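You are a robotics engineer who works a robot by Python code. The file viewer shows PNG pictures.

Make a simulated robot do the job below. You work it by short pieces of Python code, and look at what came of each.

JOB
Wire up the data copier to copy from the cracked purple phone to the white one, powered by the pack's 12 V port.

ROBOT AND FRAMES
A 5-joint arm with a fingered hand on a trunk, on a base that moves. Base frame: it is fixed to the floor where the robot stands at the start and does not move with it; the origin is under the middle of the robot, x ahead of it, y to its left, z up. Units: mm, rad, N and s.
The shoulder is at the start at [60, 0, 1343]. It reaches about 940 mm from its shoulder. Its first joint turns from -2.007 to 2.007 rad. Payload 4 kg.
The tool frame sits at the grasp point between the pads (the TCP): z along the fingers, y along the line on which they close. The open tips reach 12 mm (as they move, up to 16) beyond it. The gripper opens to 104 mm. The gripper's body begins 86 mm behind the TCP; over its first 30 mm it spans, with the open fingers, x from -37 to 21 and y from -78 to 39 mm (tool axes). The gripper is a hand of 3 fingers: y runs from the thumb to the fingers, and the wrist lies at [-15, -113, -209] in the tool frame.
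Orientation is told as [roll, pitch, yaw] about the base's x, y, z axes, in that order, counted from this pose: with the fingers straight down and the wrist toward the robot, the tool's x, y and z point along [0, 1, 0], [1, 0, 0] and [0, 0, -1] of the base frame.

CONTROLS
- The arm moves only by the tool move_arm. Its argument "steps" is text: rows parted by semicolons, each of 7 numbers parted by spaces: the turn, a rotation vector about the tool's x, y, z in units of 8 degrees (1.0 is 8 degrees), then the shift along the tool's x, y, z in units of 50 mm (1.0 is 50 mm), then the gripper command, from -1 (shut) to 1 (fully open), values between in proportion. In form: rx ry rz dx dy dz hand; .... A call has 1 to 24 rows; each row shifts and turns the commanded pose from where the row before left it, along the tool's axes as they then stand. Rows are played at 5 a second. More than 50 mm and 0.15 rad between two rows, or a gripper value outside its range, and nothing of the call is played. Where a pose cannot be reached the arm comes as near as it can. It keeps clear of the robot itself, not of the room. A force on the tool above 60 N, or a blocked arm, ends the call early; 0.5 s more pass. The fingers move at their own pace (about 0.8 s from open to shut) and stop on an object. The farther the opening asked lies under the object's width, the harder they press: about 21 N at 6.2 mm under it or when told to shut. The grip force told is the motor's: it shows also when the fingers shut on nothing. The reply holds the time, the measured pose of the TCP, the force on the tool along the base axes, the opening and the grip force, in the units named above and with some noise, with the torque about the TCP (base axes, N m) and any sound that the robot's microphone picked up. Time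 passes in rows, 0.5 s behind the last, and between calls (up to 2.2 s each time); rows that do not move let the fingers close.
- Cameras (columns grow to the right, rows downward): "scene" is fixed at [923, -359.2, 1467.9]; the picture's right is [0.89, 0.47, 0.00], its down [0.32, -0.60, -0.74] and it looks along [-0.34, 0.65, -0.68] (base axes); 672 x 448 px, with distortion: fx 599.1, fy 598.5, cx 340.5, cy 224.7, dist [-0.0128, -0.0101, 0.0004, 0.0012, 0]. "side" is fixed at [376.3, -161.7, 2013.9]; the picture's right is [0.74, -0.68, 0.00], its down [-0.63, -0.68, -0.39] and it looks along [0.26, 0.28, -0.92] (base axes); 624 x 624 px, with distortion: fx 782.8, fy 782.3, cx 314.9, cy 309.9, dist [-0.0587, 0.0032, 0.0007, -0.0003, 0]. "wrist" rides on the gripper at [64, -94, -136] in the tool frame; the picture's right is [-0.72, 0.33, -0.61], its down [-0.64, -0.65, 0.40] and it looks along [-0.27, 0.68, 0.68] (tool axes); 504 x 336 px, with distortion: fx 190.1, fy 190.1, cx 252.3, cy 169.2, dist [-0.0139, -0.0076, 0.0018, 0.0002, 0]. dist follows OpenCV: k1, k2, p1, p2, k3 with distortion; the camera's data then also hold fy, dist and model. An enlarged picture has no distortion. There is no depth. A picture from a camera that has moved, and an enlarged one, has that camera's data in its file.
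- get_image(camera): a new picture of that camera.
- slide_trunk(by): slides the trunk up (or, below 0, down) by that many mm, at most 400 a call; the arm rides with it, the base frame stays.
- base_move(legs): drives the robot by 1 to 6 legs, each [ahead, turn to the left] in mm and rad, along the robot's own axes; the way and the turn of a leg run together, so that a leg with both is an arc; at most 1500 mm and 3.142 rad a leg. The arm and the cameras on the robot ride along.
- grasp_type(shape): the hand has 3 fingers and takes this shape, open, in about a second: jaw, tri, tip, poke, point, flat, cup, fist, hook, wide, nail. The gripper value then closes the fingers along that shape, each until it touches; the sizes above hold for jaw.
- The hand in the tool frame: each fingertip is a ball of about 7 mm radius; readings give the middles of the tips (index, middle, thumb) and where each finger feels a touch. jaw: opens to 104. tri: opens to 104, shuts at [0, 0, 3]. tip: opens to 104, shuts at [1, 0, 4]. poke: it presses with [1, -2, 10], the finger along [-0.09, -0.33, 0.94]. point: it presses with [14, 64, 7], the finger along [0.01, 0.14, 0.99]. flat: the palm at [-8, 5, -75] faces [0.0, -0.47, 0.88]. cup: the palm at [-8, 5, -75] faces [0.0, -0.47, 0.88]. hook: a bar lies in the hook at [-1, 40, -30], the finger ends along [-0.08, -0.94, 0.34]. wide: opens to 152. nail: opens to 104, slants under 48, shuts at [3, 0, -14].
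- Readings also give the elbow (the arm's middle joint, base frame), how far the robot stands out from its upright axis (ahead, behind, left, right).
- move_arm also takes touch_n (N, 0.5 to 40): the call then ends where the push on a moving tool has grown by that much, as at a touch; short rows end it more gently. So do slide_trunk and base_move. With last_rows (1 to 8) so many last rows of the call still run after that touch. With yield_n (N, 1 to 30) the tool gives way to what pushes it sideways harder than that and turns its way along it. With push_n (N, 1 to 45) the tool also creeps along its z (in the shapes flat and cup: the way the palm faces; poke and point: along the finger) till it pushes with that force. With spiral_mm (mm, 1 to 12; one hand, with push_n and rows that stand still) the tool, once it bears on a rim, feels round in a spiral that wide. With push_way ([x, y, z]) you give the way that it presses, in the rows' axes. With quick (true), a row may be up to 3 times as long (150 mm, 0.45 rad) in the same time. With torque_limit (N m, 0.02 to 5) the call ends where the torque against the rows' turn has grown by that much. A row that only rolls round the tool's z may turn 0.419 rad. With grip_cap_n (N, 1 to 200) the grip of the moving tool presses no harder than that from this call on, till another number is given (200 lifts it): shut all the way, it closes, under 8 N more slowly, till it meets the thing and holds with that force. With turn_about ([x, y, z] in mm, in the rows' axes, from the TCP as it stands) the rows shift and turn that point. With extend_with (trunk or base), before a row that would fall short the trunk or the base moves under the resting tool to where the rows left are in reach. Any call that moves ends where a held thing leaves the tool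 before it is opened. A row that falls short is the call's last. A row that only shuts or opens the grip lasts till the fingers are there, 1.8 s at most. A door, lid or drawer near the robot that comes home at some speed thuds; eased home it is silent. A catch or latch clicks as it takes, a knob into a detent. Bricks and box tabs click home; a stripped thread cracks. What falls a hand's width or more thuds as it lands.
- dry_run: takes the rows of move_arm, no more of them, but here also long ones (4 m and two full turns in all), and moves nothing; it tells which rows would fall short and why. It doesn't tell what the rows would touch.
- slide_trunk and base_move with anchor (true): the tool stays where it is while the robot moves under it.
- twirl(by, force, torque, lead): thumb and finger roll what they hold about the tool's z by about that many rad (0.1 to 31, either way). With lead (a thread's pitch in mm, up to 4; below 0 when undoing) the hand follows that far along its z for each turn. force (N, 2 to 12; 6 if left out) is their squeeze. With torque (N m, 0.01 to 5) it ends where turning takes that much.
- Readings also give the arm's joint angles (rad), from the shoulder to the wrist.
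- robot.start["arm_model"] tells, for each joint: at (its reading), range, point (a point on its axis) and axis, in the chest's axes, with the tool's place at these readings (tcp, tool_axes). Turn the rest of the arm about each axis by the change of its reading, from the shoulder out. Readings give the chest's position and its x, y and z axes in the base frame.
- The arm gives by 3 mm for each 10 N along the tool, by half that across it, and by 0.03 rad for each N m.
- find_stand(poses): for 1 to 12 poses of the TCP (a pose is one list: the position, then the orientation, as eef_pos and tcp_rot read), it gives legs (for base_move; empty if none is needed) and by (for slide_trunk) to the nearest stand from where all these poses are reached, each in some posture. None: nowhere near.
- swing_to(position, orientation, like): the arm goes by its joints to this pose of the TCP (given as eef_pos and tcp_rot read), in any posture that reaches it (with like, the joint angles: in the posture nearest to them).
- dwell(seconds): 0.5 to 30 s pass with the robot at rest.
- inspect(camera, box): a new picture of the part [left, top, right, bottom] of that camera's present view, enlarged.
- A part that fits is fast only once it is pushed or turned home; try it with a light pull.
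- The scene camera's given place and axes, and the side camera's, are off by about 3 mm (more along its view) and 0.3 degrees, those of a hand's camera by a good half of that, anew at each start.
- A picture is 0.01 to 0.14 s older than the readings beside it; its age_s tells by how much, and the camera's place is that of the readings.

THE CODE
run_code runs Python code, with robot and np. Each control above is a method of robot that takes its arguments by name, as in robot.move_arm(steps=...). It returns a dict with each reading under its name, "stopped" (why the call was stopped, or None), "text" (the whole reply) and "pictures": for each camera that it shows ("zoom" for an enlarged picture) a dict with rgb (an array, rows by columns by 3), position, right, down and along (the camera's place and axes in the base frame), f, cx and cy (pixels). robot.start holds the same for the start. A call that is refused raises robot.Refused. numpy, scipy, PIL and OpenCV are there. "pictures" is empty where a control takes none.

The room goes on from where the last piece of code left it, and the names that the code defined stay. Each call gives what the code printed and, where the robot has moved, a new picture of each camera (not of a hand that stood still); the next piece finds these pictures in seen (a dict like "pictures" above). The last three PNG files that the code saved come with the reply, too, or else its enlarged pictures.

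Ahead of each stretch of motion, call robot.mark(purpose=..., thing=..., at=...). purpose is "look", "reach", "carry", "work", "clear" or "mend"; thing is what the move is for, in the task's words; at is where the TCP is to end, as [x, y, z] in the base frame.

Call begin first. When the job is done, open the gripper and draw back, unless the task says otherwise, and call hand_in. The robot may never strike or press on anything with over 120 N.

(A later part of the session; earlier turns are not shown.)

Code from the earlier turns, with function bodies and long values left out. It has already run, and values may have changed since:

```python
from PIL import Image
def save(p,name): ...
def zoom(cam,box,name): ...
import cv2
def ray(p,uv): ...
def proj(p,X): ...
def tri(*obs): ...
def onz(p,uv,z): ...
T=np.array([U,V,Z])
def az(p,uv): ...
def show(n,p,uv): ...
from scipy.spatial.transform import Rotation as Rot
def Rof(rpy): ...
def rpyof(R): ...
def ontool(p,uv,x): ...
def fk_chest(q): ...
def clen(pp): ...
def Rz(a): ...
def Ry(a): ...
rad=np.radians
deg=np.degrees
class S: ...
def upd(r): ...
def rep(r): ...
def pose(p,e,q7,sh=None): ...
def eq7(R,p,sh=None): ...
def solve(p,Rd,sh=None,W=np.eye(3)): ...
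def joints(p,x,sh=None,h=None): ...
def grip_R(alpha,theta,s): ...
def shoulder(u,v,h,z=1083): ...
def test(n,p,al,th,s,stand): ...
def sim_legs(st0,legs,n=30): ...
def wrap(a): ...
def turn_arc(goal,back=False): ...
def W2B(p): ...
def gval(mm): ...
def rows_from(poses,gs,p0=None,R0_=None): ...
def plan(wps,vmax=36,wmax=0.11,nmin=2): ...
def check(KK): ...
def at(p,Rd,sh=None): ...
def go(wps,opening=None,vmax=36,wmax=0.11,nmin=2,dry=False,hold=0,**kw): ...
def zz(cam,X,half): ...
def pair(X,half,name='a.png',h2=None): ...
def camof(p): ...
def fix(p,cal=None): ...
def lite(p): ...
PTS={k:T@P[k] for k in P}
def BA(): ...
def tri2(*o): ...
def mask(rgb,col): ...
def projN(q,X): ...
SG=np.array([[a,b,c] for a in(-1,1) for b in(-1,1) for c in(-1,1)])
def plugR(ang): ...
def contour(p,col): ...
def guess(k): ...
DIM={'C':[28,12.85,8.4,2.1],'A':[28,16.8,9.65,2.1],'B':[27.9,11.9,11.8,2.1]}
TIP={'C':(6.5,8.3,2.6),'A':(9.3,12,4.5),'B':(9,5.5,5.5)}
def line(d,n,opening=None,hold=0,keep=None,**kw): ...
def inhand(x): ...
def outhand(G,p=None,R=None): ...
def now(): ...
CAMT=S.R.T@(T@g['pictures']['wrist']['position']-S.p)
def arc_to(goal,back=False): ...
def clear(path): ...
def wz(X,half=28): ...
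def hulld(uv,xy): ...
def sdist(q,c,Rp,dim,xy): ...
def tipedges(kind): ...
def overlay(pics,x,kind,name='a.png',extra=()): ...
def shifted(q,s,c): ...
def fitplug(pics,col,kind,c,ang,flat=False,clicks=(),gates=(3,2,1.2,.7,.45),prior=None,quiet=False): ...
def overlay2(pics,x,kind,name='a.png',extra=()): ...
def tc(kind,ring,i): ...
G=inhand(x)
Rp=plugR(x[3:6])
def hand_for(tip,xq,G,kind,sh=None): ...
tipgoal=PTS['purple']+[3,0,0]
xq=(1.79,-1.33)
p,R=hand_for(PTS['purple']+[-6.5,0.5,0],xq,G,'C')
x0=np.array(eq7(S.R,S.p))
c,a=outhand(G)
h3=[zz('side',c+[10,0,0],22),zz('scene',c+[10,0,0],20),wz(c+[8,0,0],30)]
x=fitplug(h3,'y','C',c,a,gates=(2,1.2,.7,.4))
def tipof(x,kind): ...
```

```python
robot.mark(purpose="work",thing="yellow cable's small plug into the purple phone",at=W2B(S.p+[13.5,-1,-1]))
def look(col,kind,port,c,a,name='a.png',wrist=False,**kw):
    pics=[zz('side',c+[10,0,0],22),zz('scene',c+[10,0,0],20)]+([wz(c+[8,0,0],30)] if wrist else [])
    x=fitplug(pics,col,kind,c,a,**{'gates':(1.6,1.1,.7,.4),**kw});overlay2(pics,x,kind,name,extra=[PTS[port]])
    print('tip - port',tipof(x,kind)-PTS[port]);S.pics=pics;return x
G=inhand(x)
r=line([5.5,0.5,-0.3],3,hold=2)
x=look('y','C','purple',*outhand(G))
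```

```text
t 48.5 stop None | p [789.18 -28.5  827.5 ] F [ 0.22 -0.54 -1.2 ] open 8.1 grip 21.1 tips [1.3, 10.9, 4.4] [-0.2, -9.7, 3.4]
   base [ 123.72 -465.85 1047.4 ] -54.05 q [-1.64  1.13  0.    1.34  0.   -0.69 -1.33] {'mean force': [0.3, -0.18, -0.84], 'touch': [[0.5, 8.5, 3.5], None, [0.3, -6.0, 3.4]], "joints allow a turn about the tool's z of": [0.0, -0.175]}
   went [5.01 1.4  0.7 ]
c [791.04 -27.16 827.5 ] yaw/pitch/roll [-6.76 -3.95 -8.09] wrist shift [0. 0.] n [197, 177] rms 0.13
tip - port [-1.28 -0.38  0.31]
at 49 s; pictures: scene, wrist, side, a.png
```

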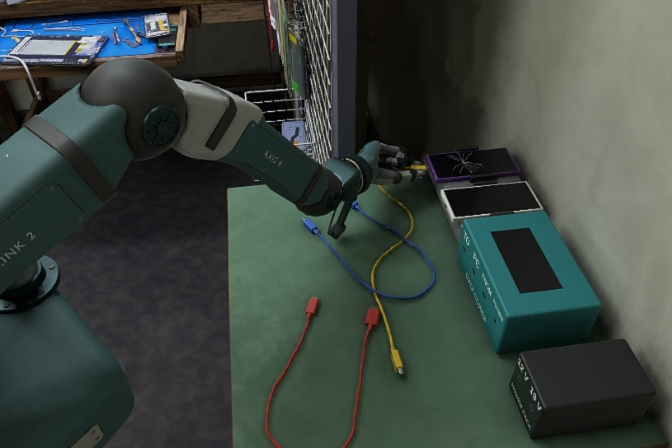

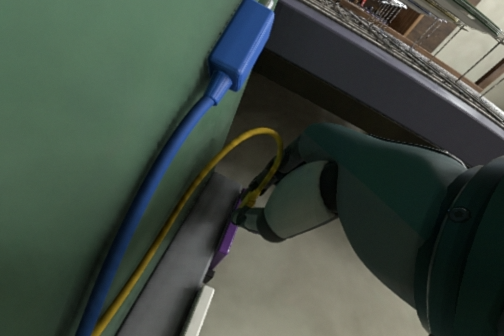

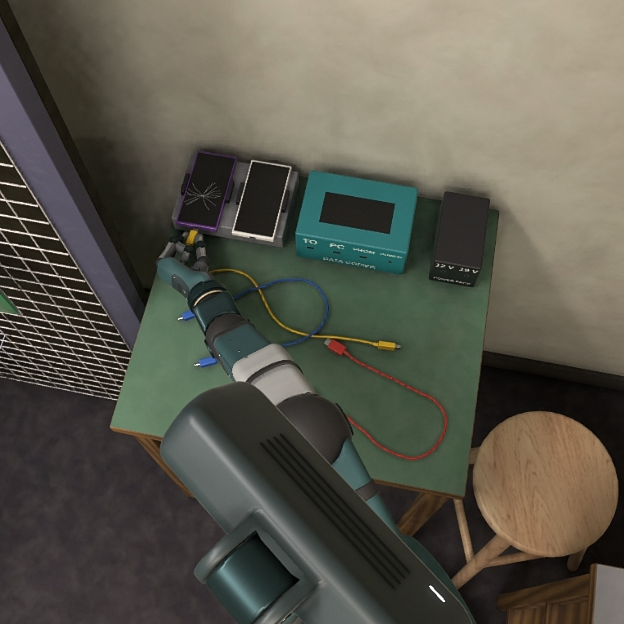

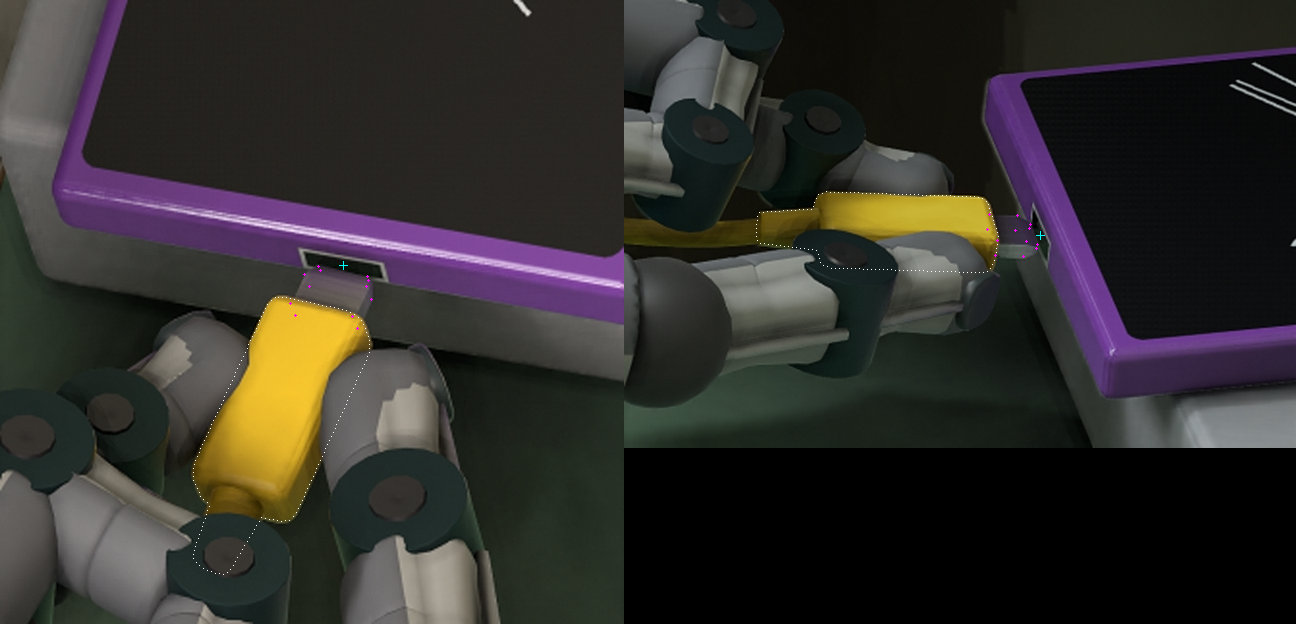

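```python
G=inhand(x)
r=line([8.5,-1.2,-0.8],10,touch_n=8,hold=2);print(r['text'])
x=look('y','C','purple',x[:3]+[6,-1,-.5],x[3:6],gates=(3,2,1.2,.7,.4))
```

```text
t 51.1 stop stopped in row 11: the force on the tool changed by as much as was asked; the commanded pose now lies on the row's line, as far along as the tool got | p [795.8  -29.28 827.2 ] F [-2.97  1.69 -0.4 ] open 8.6 grip 21.1 tips [1.3, 10.9, 4.4] [-0.2, -9.7, 3.4]
   base [ 123.5  -465.81 1047.4 ] -54.07 q [-1.63  1.14  0.    1.32  0.   -0.68 -1.33] {'touch': [[1.0, 7.9, 3.8], None, [1.7, -5.6, 4.1]], "joints allow a turn about the tool's z of": [0.0, 0.0], 'stopped in row 11': "the force on the tool changed by as much as was asked; the commanded pose now lies on the row's line, as far along as the tool got"}
   went [ 6.63 -0.78 -0.3 ]
time: 51.1
eef_pos: [658.1, 448.4, 827.2]
tcp_rot: [-1.257, -0.055, 2.215]
contact_force: [-3.4, -0.4, -0.4]
torque: [-0.01, 0.01, -0.01]
opening: 8.6
grip_force: 21.1
shape: tip
fingertips: [[1.3, 10.9, 4.4], [-8.3, -1.7, -57.9], [-0.2, -9.7, 3.4]]
touch: [[1.0, 7.9, 3.8], -, [1.7, -5.6, 4.1]]
joint angles: [-1.634, 1.143, 0.0, 1.325, 0.0, -0.682, -1.333]
elbow: [511.7, -4.4, 1154.6]
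joints allow a turn about the tool's z of: [0.0, 0.0]
trunk travel left (down, up): [-560.0, 430.0]
robot x, y, heading: [380.0, -304.5, -0.309]
stands out: [286.0, 286.0, 819.0, 326.0]
chest position: [375.7, -301.8, 1047.4]
chest axes: [[0.9527, -0.304, 0.0003], [0.304, 0.9527, -0.0001], [-0.0002, 0.0002, 1.0]]
stopped in row 11: the force on the tool changed by as much as was asked; the commanded pose now lies on the row's line, as far along as the tool got
c [795.41 -26.98 827.55] yaw/pitch/roll [-6.61 -4.75 -6.89] wrist shift [0. 0.] n [195, 178] rms 0.12
tip - port [ 3.07 -0.14  0.07]
at 51 s; pictures: scene, wrist, side, a.png
```

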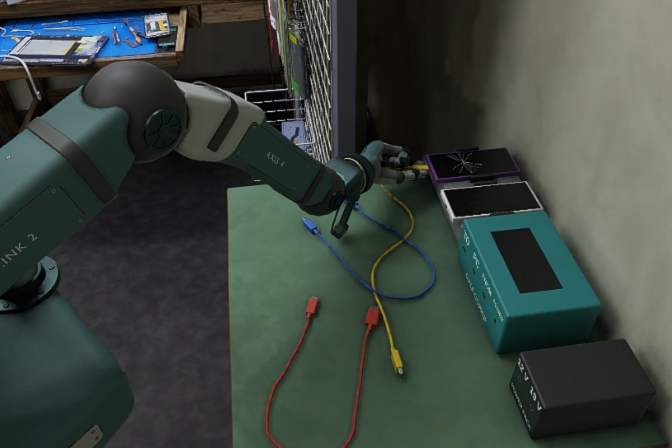

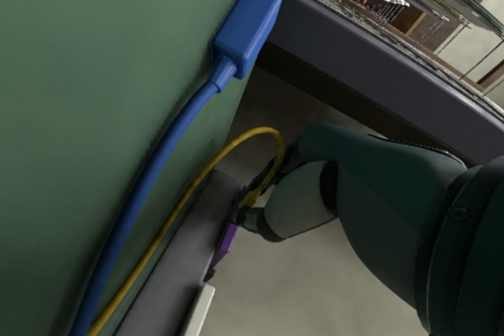

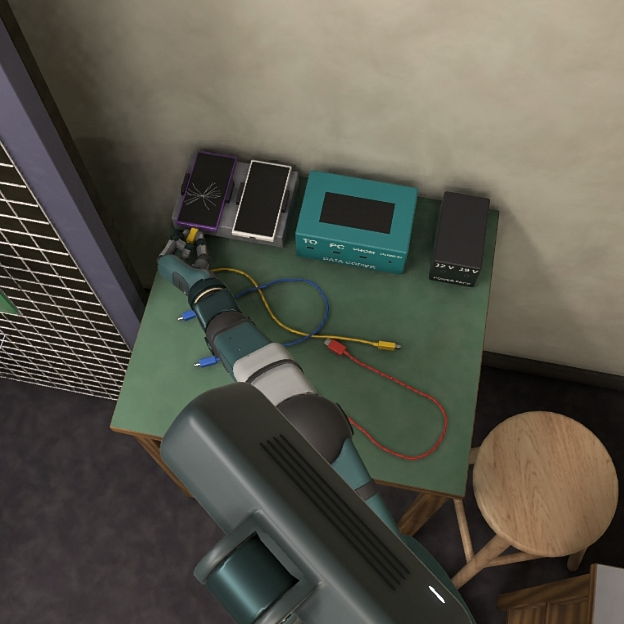

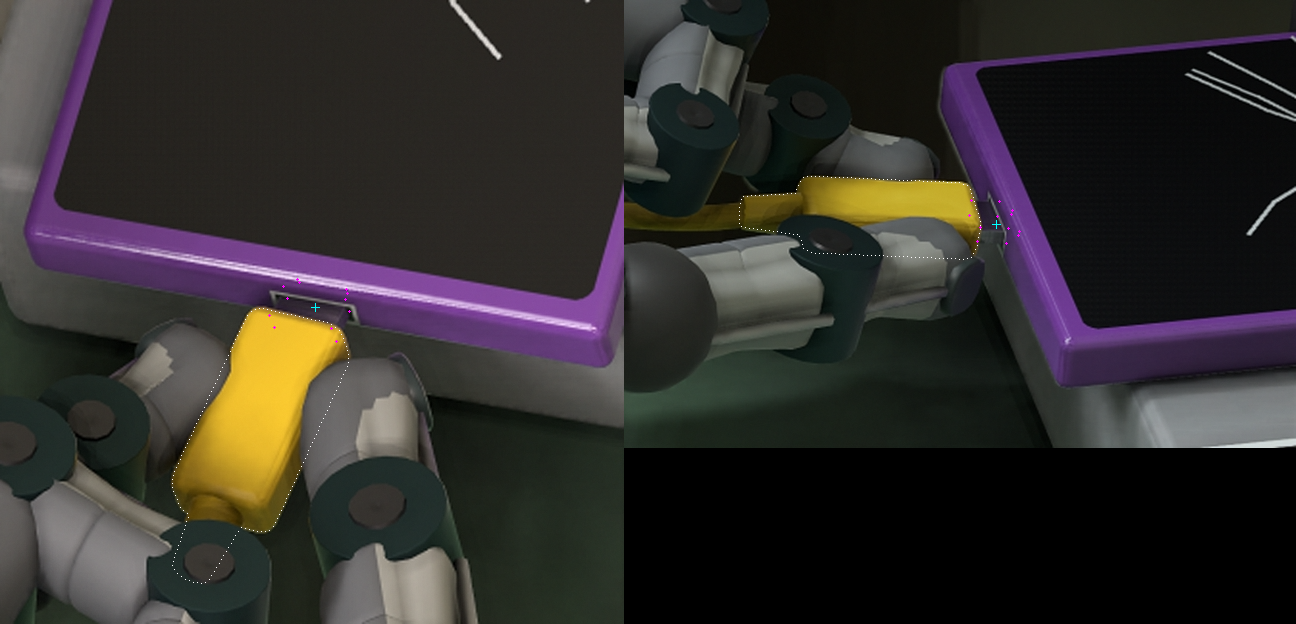

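```python
UP=np.array([np.cos(rad(-.35)),np.sin(rad(-.35)),0])
def way(): return [float(t) for t in S.R.T@UP]
r=line([0,-2.2,-1.0],6,push_n=8,push_way=way(),hold=3);print(r['text'])
x=look('y','C','purple',x[:3]+[1,-1,-.5],x[3:6],gates=(3,2,1.2,.7,.4))
```

```text
t 53.1 stop None | p [795.3  -29.28 826.5 ] F [-6.84  2.18 -0.1 ] open 7.7 grip 20.5 tips [1.0, 12.2, 3.5] [2.0, -9.2, 2.3]
   base [ 123.38 -465.47 1047.1 ] -54.04 q [-1.63  1.15  0.    1.32  0.   -0.68 -1.33] {'mean force': [-7.85, -2.64, 0.65], 'touch': [[0.7, 8.3, 2.7], None, [2.6, -4.7, 3.1]], "joints allow a turn about the tool's z of": [0.0, 0.0]}
   went [-0.5 -0.  -0.7]
time: 53.1
eef_pos: [657.7, 448.1, 826.5]
tcp_rot: [-1.257, -0.054, 2.212]
contact_force: [-6.8, -2.3, -0.1]
mean force: [-7.85, -2.64, 0.65]
torque: [0.01, 0.04, 0.05]
opening: 7.7
grip_force: 20.5
shape: tip
fingertips: [[1.0, 12.2, 3.5], [-8.3, -1.7, -57.9], [2.0, -9.2, 2.3]]
touch: [[0.7, 8.3, 2.7], -, [2.6, -4.7, 3.1]]
joint angles: [-1.632, 1.147, 0.0, 1.321, 0.0, -0.682, -1.333]
elbow: [511.7, -5.3, 1152.5]
joints allow a turn about the tool's z of: [0.0, 0.0]
trunk travel left (down, up): [-560.0, 430.0]
robot x, y, heading: [379.9, -304.4, -0.309]
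stands out: [286.0, 286.0, 820.0, 326.0]
chest position: [375.4, -301.6, 1047.1]
chest axes: [[0.9528, -0.3035, 0.0006], [0.3035, 0.9528, 0.0002], [-0.0007, 0.0, 1.0]]
c [795.49 -26.94 826.38] yaw/pitch/roll [-6.94 -1.1  -4.74] wrist shift [0. 0.] n [184, 181] rms 0.14
tip - port [ 3.21 -0.23  0.21]
at 53 s; pictures: scene, wrist, side, a.png
```

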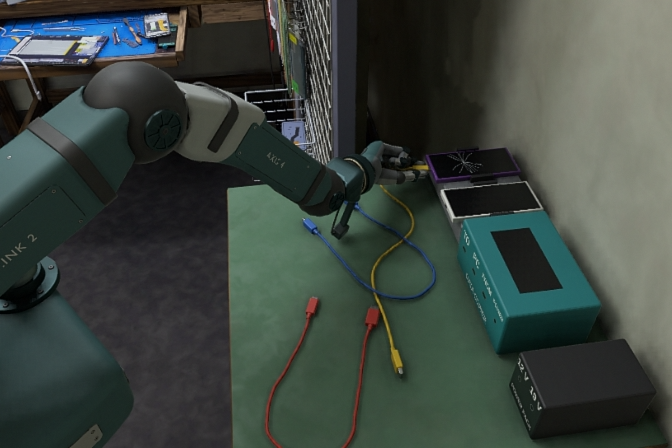

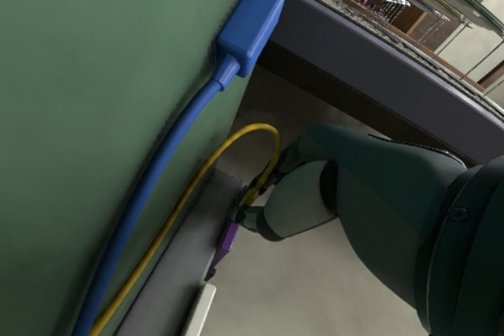

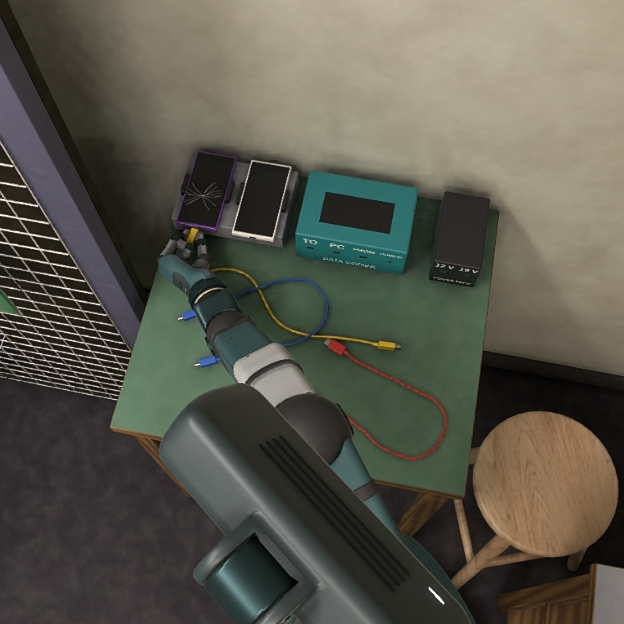

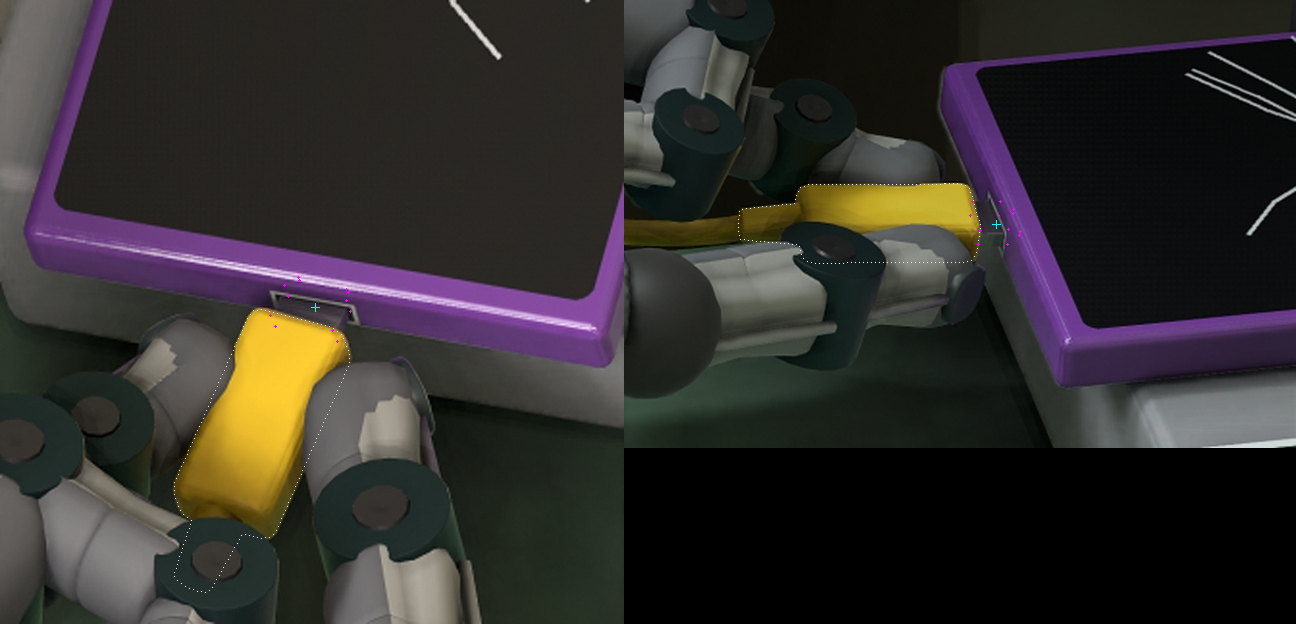

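```python
r=line([0,-2.0,0],6,push_n=5,push_way=way(),hold=3,grip_cap_n=8);print(T@np.array(r['mean force']))
x=look('y','C','purple',x[:3]+[.5,-1,0],x[3:6]+[3,0,0],gates=(3,2,1.2,.7,.4))
```

```text
t 55.1 stop None | p [794.56 -30.97 827.9 ] F [-5.11  3.02  0.5 ] open 8.2 grip 8.1 tips [0.5, 13.4, 4.3] [-0.6, -9.3, 3.0]
   base [ 123.66 -465.43 1047.1 ] -54.05 q [-1.63  1.14  0.    1.33  0.   -0.69 -1.33] {'mean force': [-5.78, -0.37, 0.11], 'touch': [[0.8, 9.6, 3.5], None, [0.4, -4.1, 3.2]], "joints allow a turn about the tool's z of": [0.0, 0.0]}
   went [-0.75 -1.69  1.4 ]
[-4.87  3.13  0.11]
c [795.45 -28.1  827.25] yaw/pitch/roll [-3.68 -3.24 -6.44] wrist shift [0. 0.] n [212, 177] rms 0.12
tip - port [ 3.25 -0.23  0.31]
at 55 s; pictures: scene, wrist, side, a.png
```

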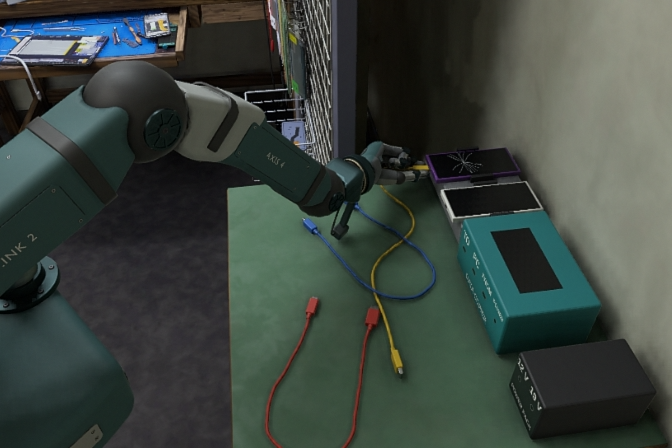

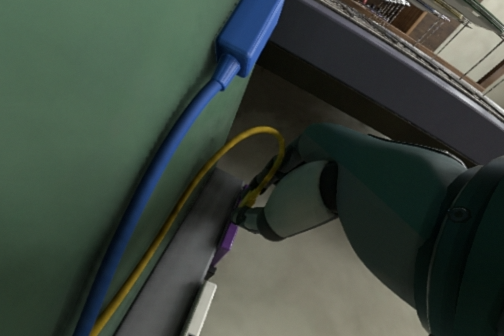

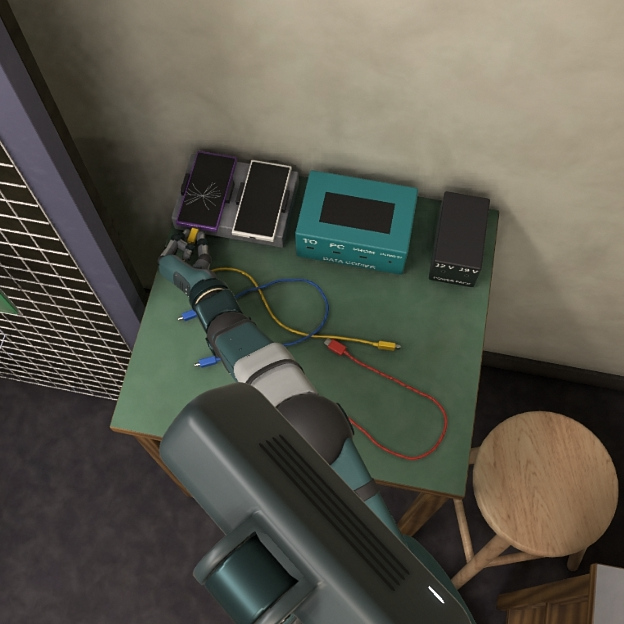

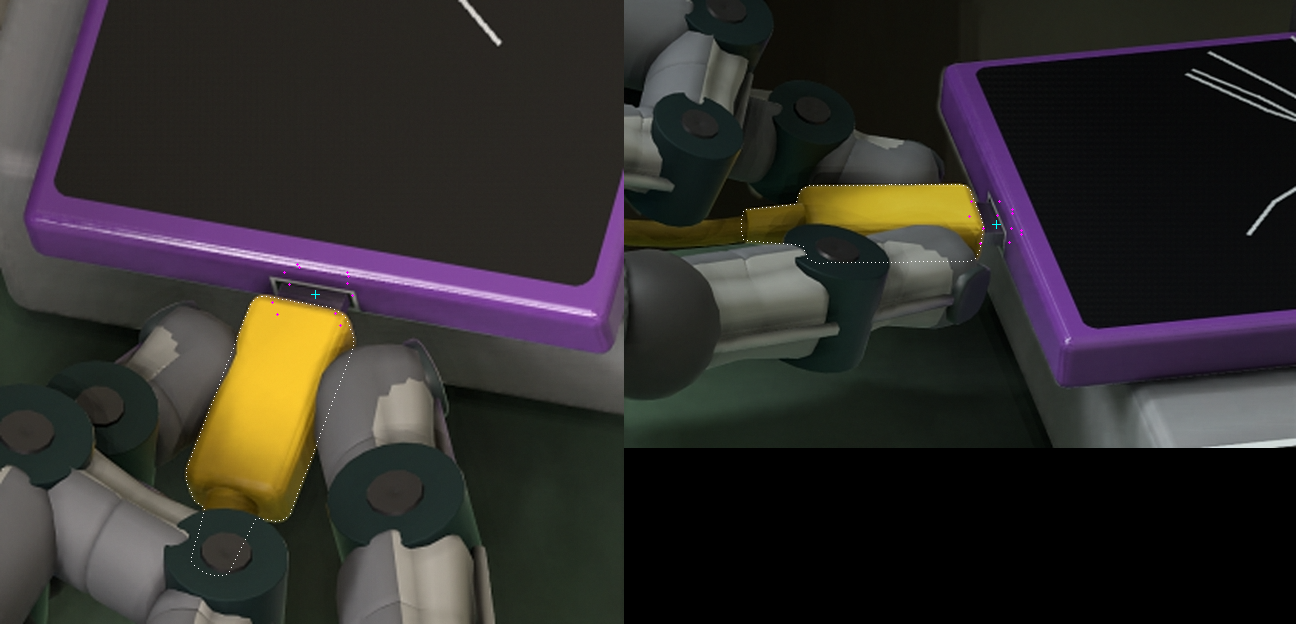

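```python
cam=S.p+S.R@CAMT;print(cam)
hc=pair(cam,26,'a.png')
q=fix(hc[1]);print(proj(q,cam),proj(q,[cam[0],cam[1],780]))
wq=fix(robot.get_image(camera='wrist')['pictures']['wrist']);M=np.array([wq['right'],wq['down'],wq['along']]).T;print(M)
im=hc[1]['rgb'].copy()
for s in SG:
    X=cam+M@(s*[11,9,11]+[0,0,-13]);cv2.circle(im,tuple(int(t) for t in proj(q,X)),2,(255,0,255),-1);print(X)
Image.fromarray(im).save('b.png')
```

```text
[ 646.68 -125.2   804.29]
[331.38 219.96] [331.01 312.64]
[[-0.36  0.59  0.72]
 [ 0.28 -0.67  0.69]
 [ 0.89  0.45  0.08]]
[ 628.08 -138.66  788.46]
[ 643.96 -123.55  790.29]
[ 638.66 -150.77  796.56]
[ 654.54 -135.66  798.39]
[ 620.05 -132.6   808.03]
[ 635.94 -117.49  809.86]
[ 630.63 -144.7   816.12]
[ 646.52 -129.59  817.95]
at 55 s; pictures: a.png, b.png
```

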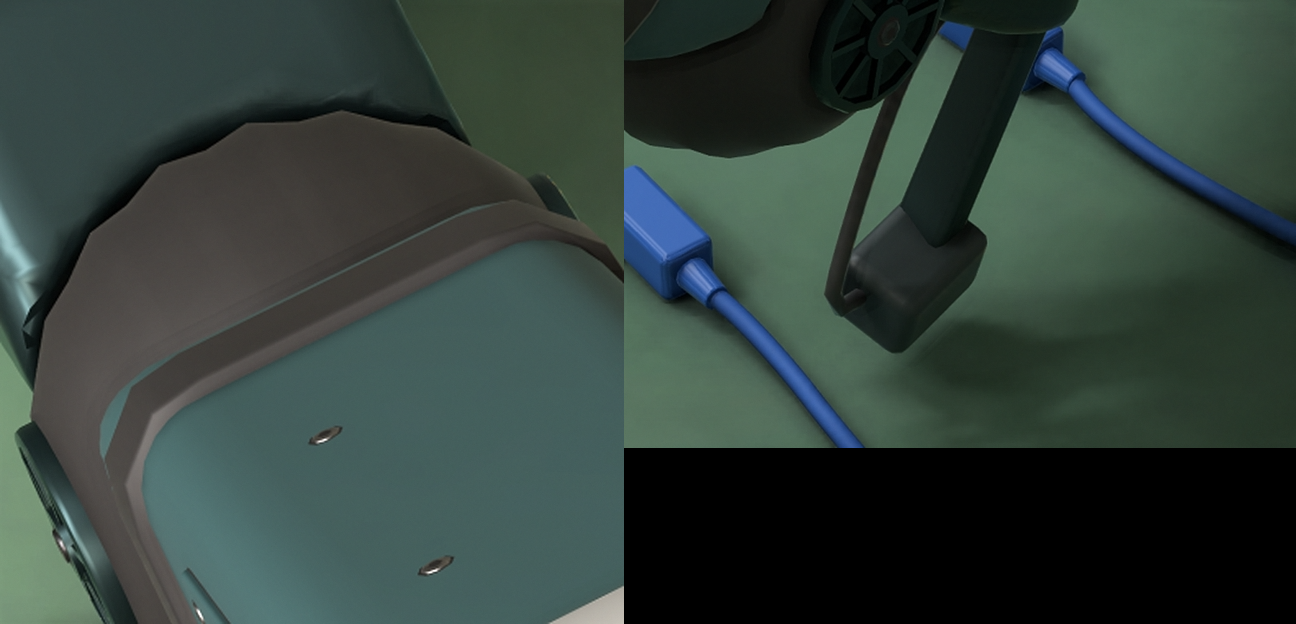

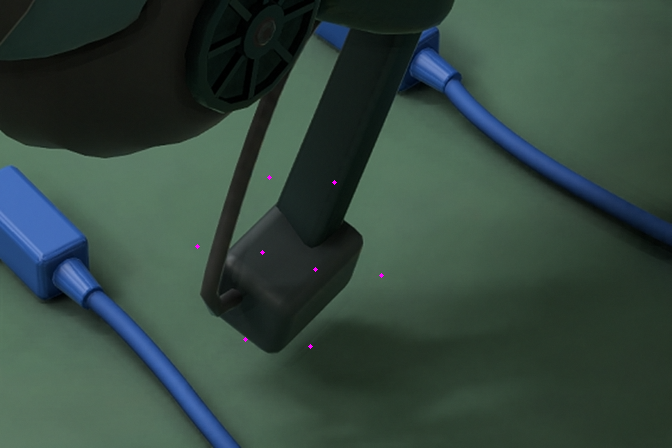

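```python
def turn(dx,d=(0,0,0),n=5,about=(0.5,0,3.5),hold=2,opening=None,**kw):
    x0=np.array(eq7(S.R,S.p));Rs=pose(S.p,*x0)[0];p0=S.p.copy();about=np.array(about,float);c0=p0+Rs@about;poses=[]
    for i in range(1,n+1):
        xq=x0+np.array(dx)*i/n;c=c0+np.array(d,float)*i/n;p=c.copy()
        for _ in range(3): R=pose(p,*xq)[0];p=c-R@about
        poses.append((p,R))
    print('   turn',deg(Rot.from_matrix(poses[-1][1]@Rs.T).as_rotvec()),'cam z',(poses[-1][0]+poses[-1][1]@CAMT)[2].round(1))
    poses+=[poses[-1]]*hold
    if opening is not None: S.g=gval(opening)
    r=robot.move_arm(steps=rows_from(poses,[S.g]*len(poses),p0,Rs),**kw);rep(r);print('   went',S.p-p0,'mean F',T@np.array(r.get('mean force',[0,0,0])));return r
r=turn((-0.04,0.105),d=(0,0,-0.7),n=6,about=(0.5,2,3.5),hold=4,push_n=7,push_way=way(),grip_cap_n=10)
x=look('y','C','purple',x[:3]+[.5,0,0],x[3:6]+[0,0,4],gates=(3,2,1.2,.7,.4))
```

```text
turn [ 6.02  1.97 -1.35] cam z 799.0
t 57.3 stop None | p [796.13 -32.38 826.6 ] F [-5.71  3.71  1.1 ] open 10.0 grip 10.1 tips [0.4, 12.1, 3.8] [0.7, -10.5, 2.0]
   base [ 123.44 -465.39 1047.1 ] -54.04 q [-1.63  1.15  0.    1.33  0.   -0.73 -1.23] {'mean force': [-7.79, -0.55, 0.29], 'touch': [[0.2, 8.2, 3.7], None, [1.1, -4.4, 2.7]], "joints allow a turn about the tool's z of": [0.0, 0.0]}
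   went [ 1.57 -1.41 -1.3 ] mean F [-6.6   4.18  0.29]
c [795.58 -28.51 827.  ] yaw/pitch/roll [-2.61 -3.18 -3.28] wrist shift [0. 0.] n [177, 182] rms 0.12
tip - port [ 3.4  -0.26  0.08]
at 57 s; pictures: scene, wrist, side, a.png
```

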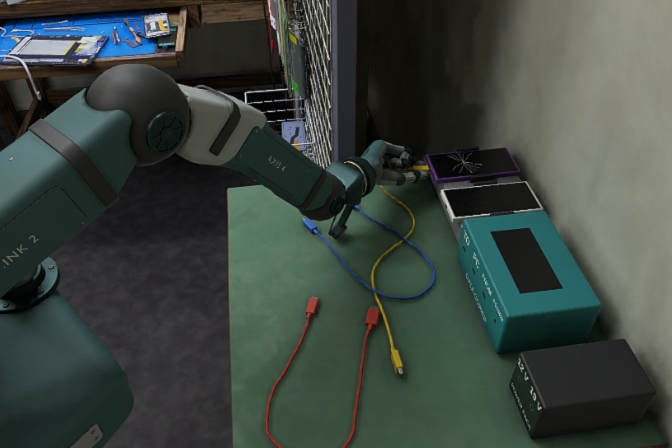

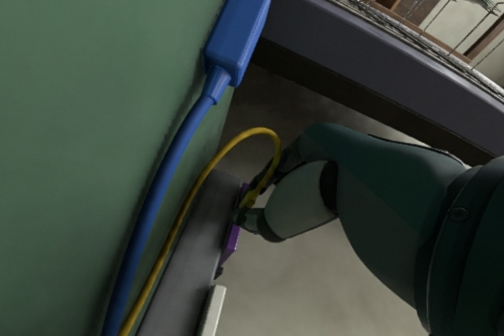

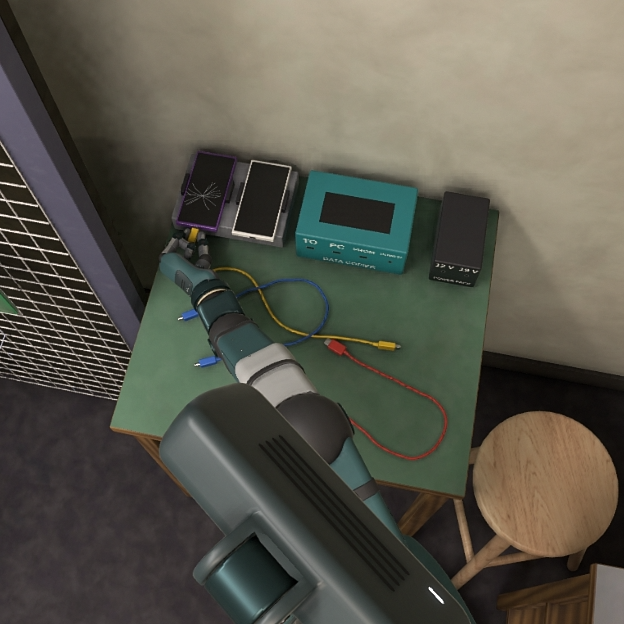

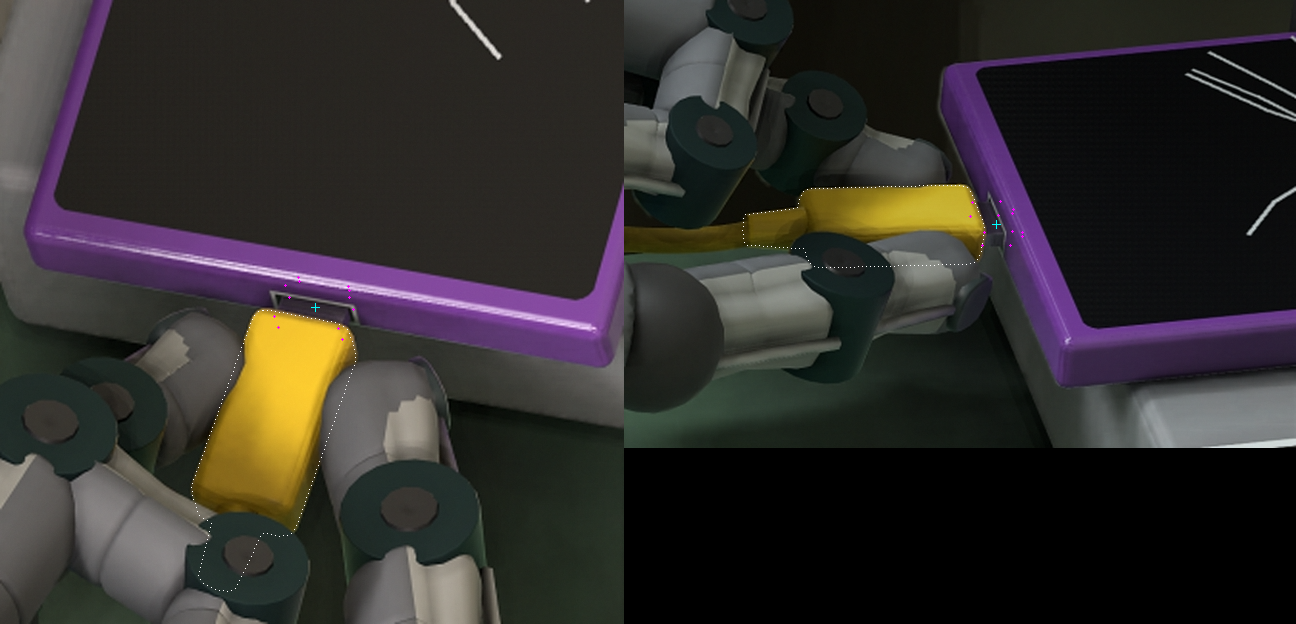

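```python
r=turn((0,0),d=(0,0.7,-0.5),n=3,hold=9,push_n=14,push_way=way(),grip_cap_n=200);print(r['text'])
x=look('y','C','purple',x[:3]+[1.5,0,0],x[3:6],gates=(3,2,1.2,.7,.4))
```

```text
turn [-0.   -0.    0.04] cam z 798.6
t 59.9 stop None | p [800.61 -30.34 825.7 ] F [-14.94   0.45   1.6 ] open 9.3 grip 21.1 tips [0.6, 11.4, 3.9] [1.0, -10.6, 1.2]
   base [ 121.87 -466.35 1048.5 ] -54.04 q [-1.62  1.17  0.    1.3   0.   -0.72 -1.23] {'mean force': [-10.53, -6.07, 1.47], 'touch': [[1.4, 8.3, 3.5], None, [0.5, -4.3, 2.1]], "joints allow a turn about the tool's z of": [0.0, 0.0], 'heard': 'snap'}
   went [ 4.48  2.04 -0.9 ] mean F [-12.08   1.36   1.47]
time: 59.9
eef_pos: [662.6, 450.4, 825.7]
tcp_rot: [-1.221, -0.153, 2.183]
contact_force: [-12.3, -8.5, 1.6]
mean force: [-10.53, -6.07, 1.47]
torque: [-0.01, 0.01, 0.03]
opening: 9.3
grip_force: 21.1
shape: tip
fingertips: [[0.6, 11.4, 3.9], [-8.3, -1.7, -57.9], [1.0, -10.6, 1.2]]
touch: [[1.4, 8.3, 3.5], -, [0.5, -4.3, 2.1]]
joint angles: [-1.623, 1.166, 0.0, 1.3, 0.0, -0.716, -1.23]
elbow: [512.9, -7.5, 1143.0]
joints allow a turn about the tool's z of: [0.0, 0.0]
trunk travel left (down, up): [-560.0, 430.0]
robot x, y, heading: [379.9, -304.5, -0.309]
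stands out: [286.0, 286.0, 822.0, 326.0]
chest position: [374.7, -303.2, 1048.5]
chest axes: [[0.9528, -0.3035, 0.0009], [0.3035, 0.9528, 0.001], [-0.0011, -0.0007, 1.0]]
heard: snap
c [798.6  -28.23 825.71] yaw/pitch/roll [-3.9   1.05 -2.52] wrist shift [0. 0.] n [153, 160] rms 0.13
tip - port [ 6.42 -0.44  0.3 ]
at 60 s; pictures: scene, wrist, side, a.png
```

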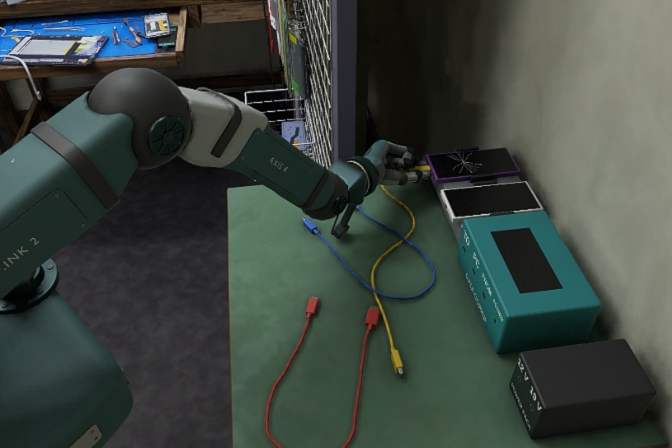

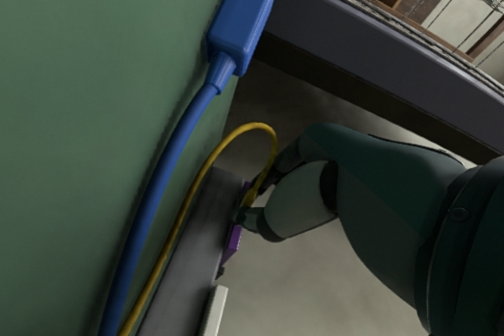

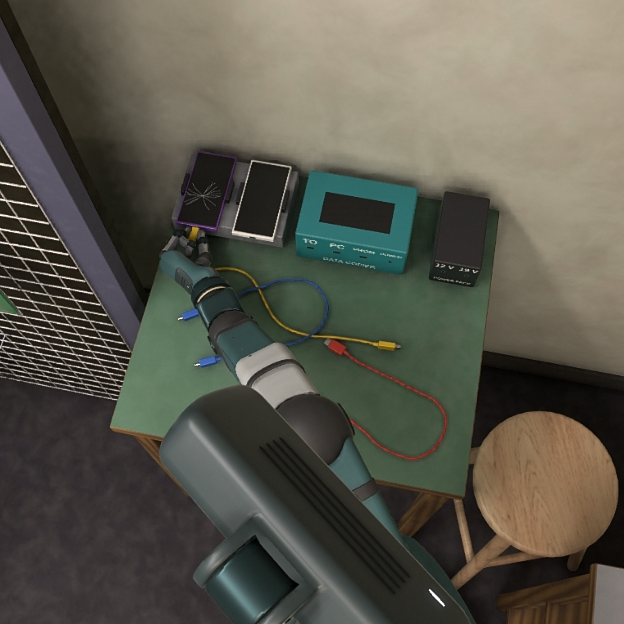

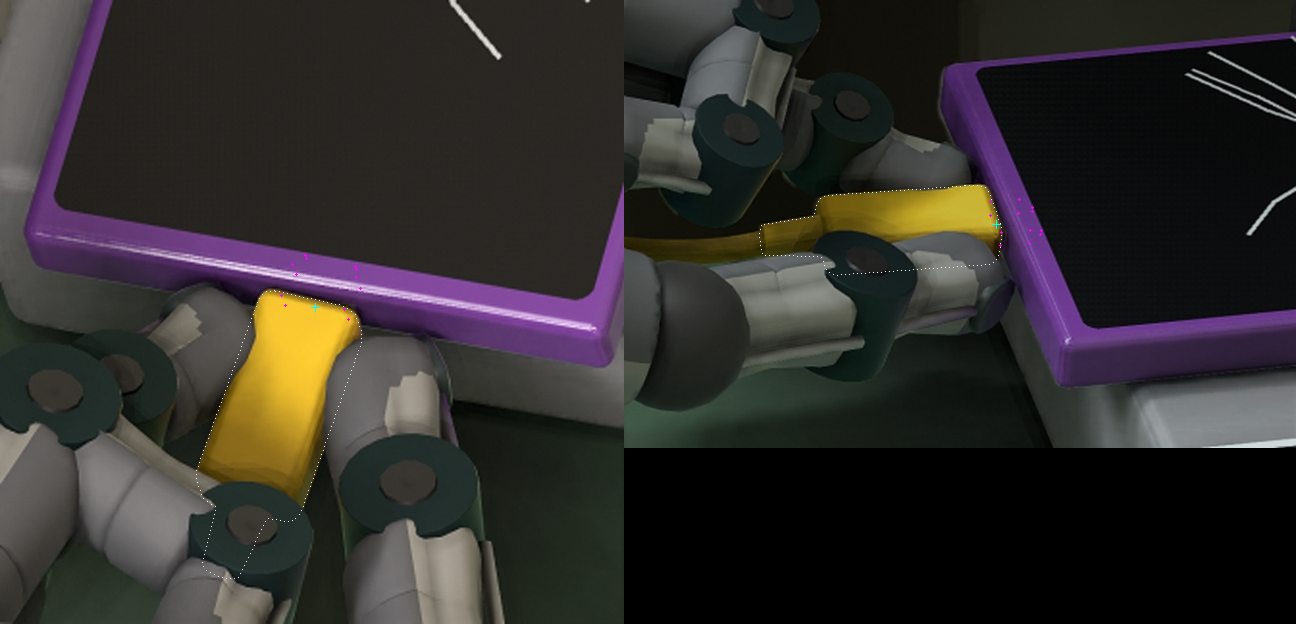

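```python
r=turn((0,0),d=(-6.5,0,0.2),n=5,hold=3)
x=look('y','C','purple',x[:3],x[3:6])
```

```text
turn [ 0.   -0.    0.29] cam z 798.7
t 61.6 stop None | p [799.59 -30.71 826.  ] F [-1.9   2.64  0.6 ] open 8.7 grip 20.8 tips [1.2, 13.3, 3.8] [0.5, -9.9, 1.7]
   base [ 123.5  -465.81 1047.1 ] -54.06 q [-1.62  1.16  0.    1.31  0.   -0.72 -1.23] {'mean force': [-3.27, 0.18, 0.97], 'touch': [[1.4, 7.7, 2.4], None, [1.3, -4.9, 3.1]], "joints allow a turn about the tool's z of": [0.0, 0.0]}
   went [-1.02 -0.37  0.3 ] mean F [-2.53  2.08  0.97]
c [798.58 -28.43 826.04] yaw/pitch/roll [-3.14 -0.04 -1.84] wrist shift [0. 0.] n [162, 160] rms 0.13
tip - port [ 6.43 -0.37  0.24]
at 62 s; pictures: scene, wrist, side, a.png
```

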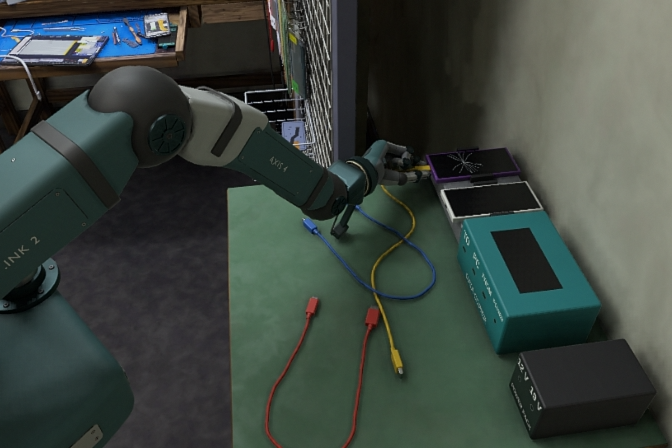

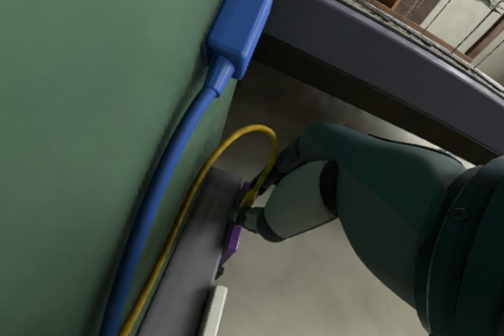

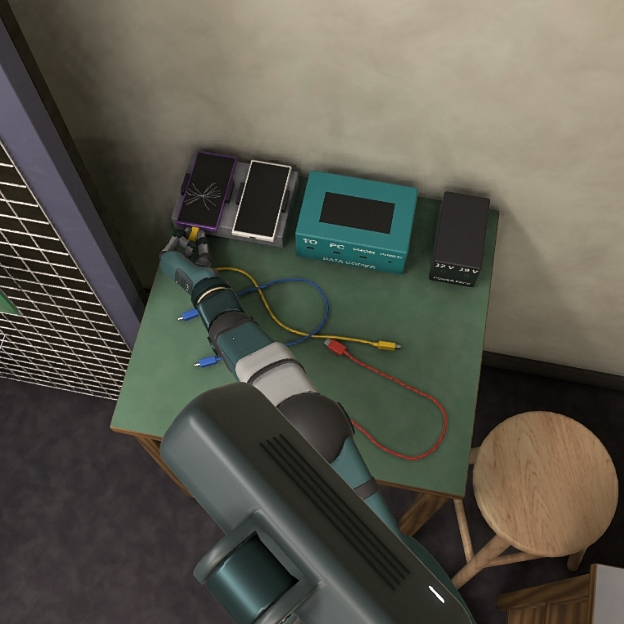

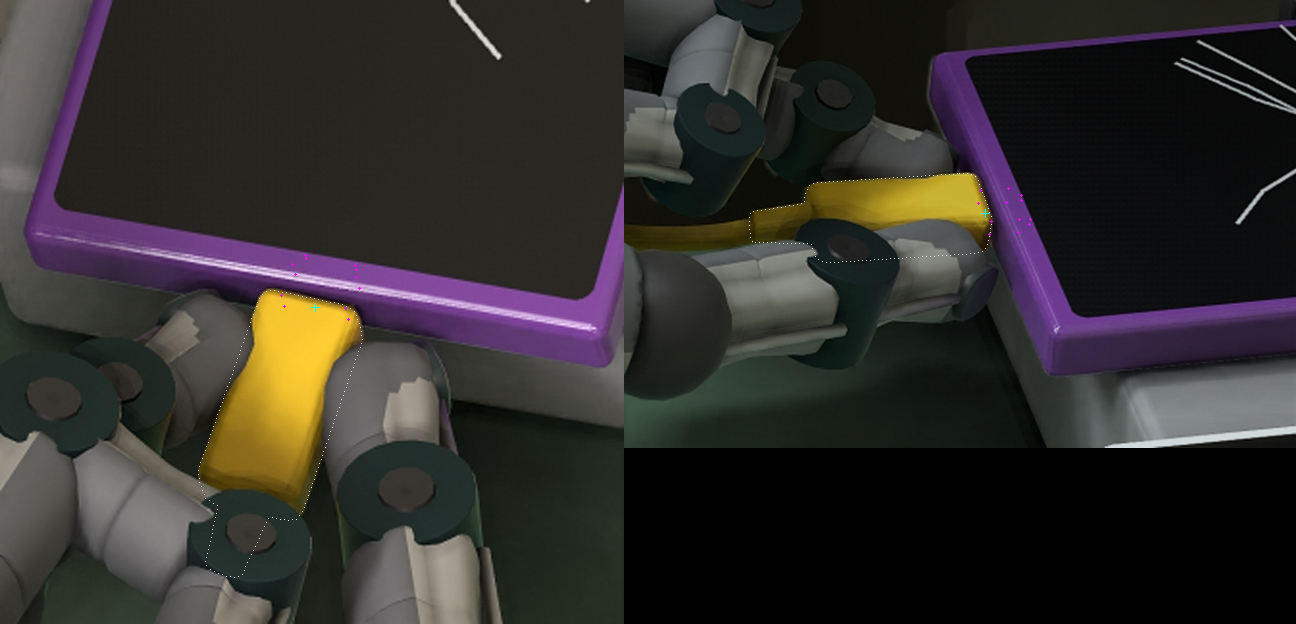

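```python
r=turn((0,0),d=(-2.8,0.6,0),n=2,hold=3)
x=look('y','C','purple',x[:3],x[3:6])
def ontable(k,col,kind,c=None,a=None,name='b.png',flat=True):
    if c is None: c,a=guess(k)
    c=np.array(c,float);pics=[zz('side',c,26),zz('scene',c,24)]
    x=fitplug(pics,col,kind,c,a,flat=flat);overlay2(pics,x,kind,name);return x
xrA=ontable('rA','r','A')
```

```text
turn [ 0.   -0.    0.16] cam z 798.7
t 62.7 stop None | p [799.09 -30.21 827.7 ] F [ 3.17  0.77 -0.2 ] open 8.7 grip 20.8 tips [1.2, 13.3, 3.8] [0.5, -9.9, 1.7]
   base [ 123.94 -465.89 1047.1 ] -54.07 q [-1.63  1.16  0.    1.32  0.   -0.73 -1.23] {'mean force': [1.64, 3.4, 0.29], 'touch': [[1.1, 7.0, 3.2], None, [0.5, -5.3, 3.5]], "joints allow a turn about the tool's z of": [0.0, 0.0]}
   went [-0.5  0.5  1.7] mean F [3.34 1.76 0.29]
c [798.59 -28.46 826.28] yaw/pitch/roll [-2.92 -1.14 -1.61] wrist shift [0. 0.] n [169, 168] rms 0.13
tip - port [ 6.44 -0.32  0.09]
c [ 656.6  -306.04  784.65] yaw/pitch/roll [67.73  0.    0.  ] wrist shift [0. 0.] n [307, 252] rms 0.16
at 63 s; pictures: scene, wrist, side, a.png, b.png
```

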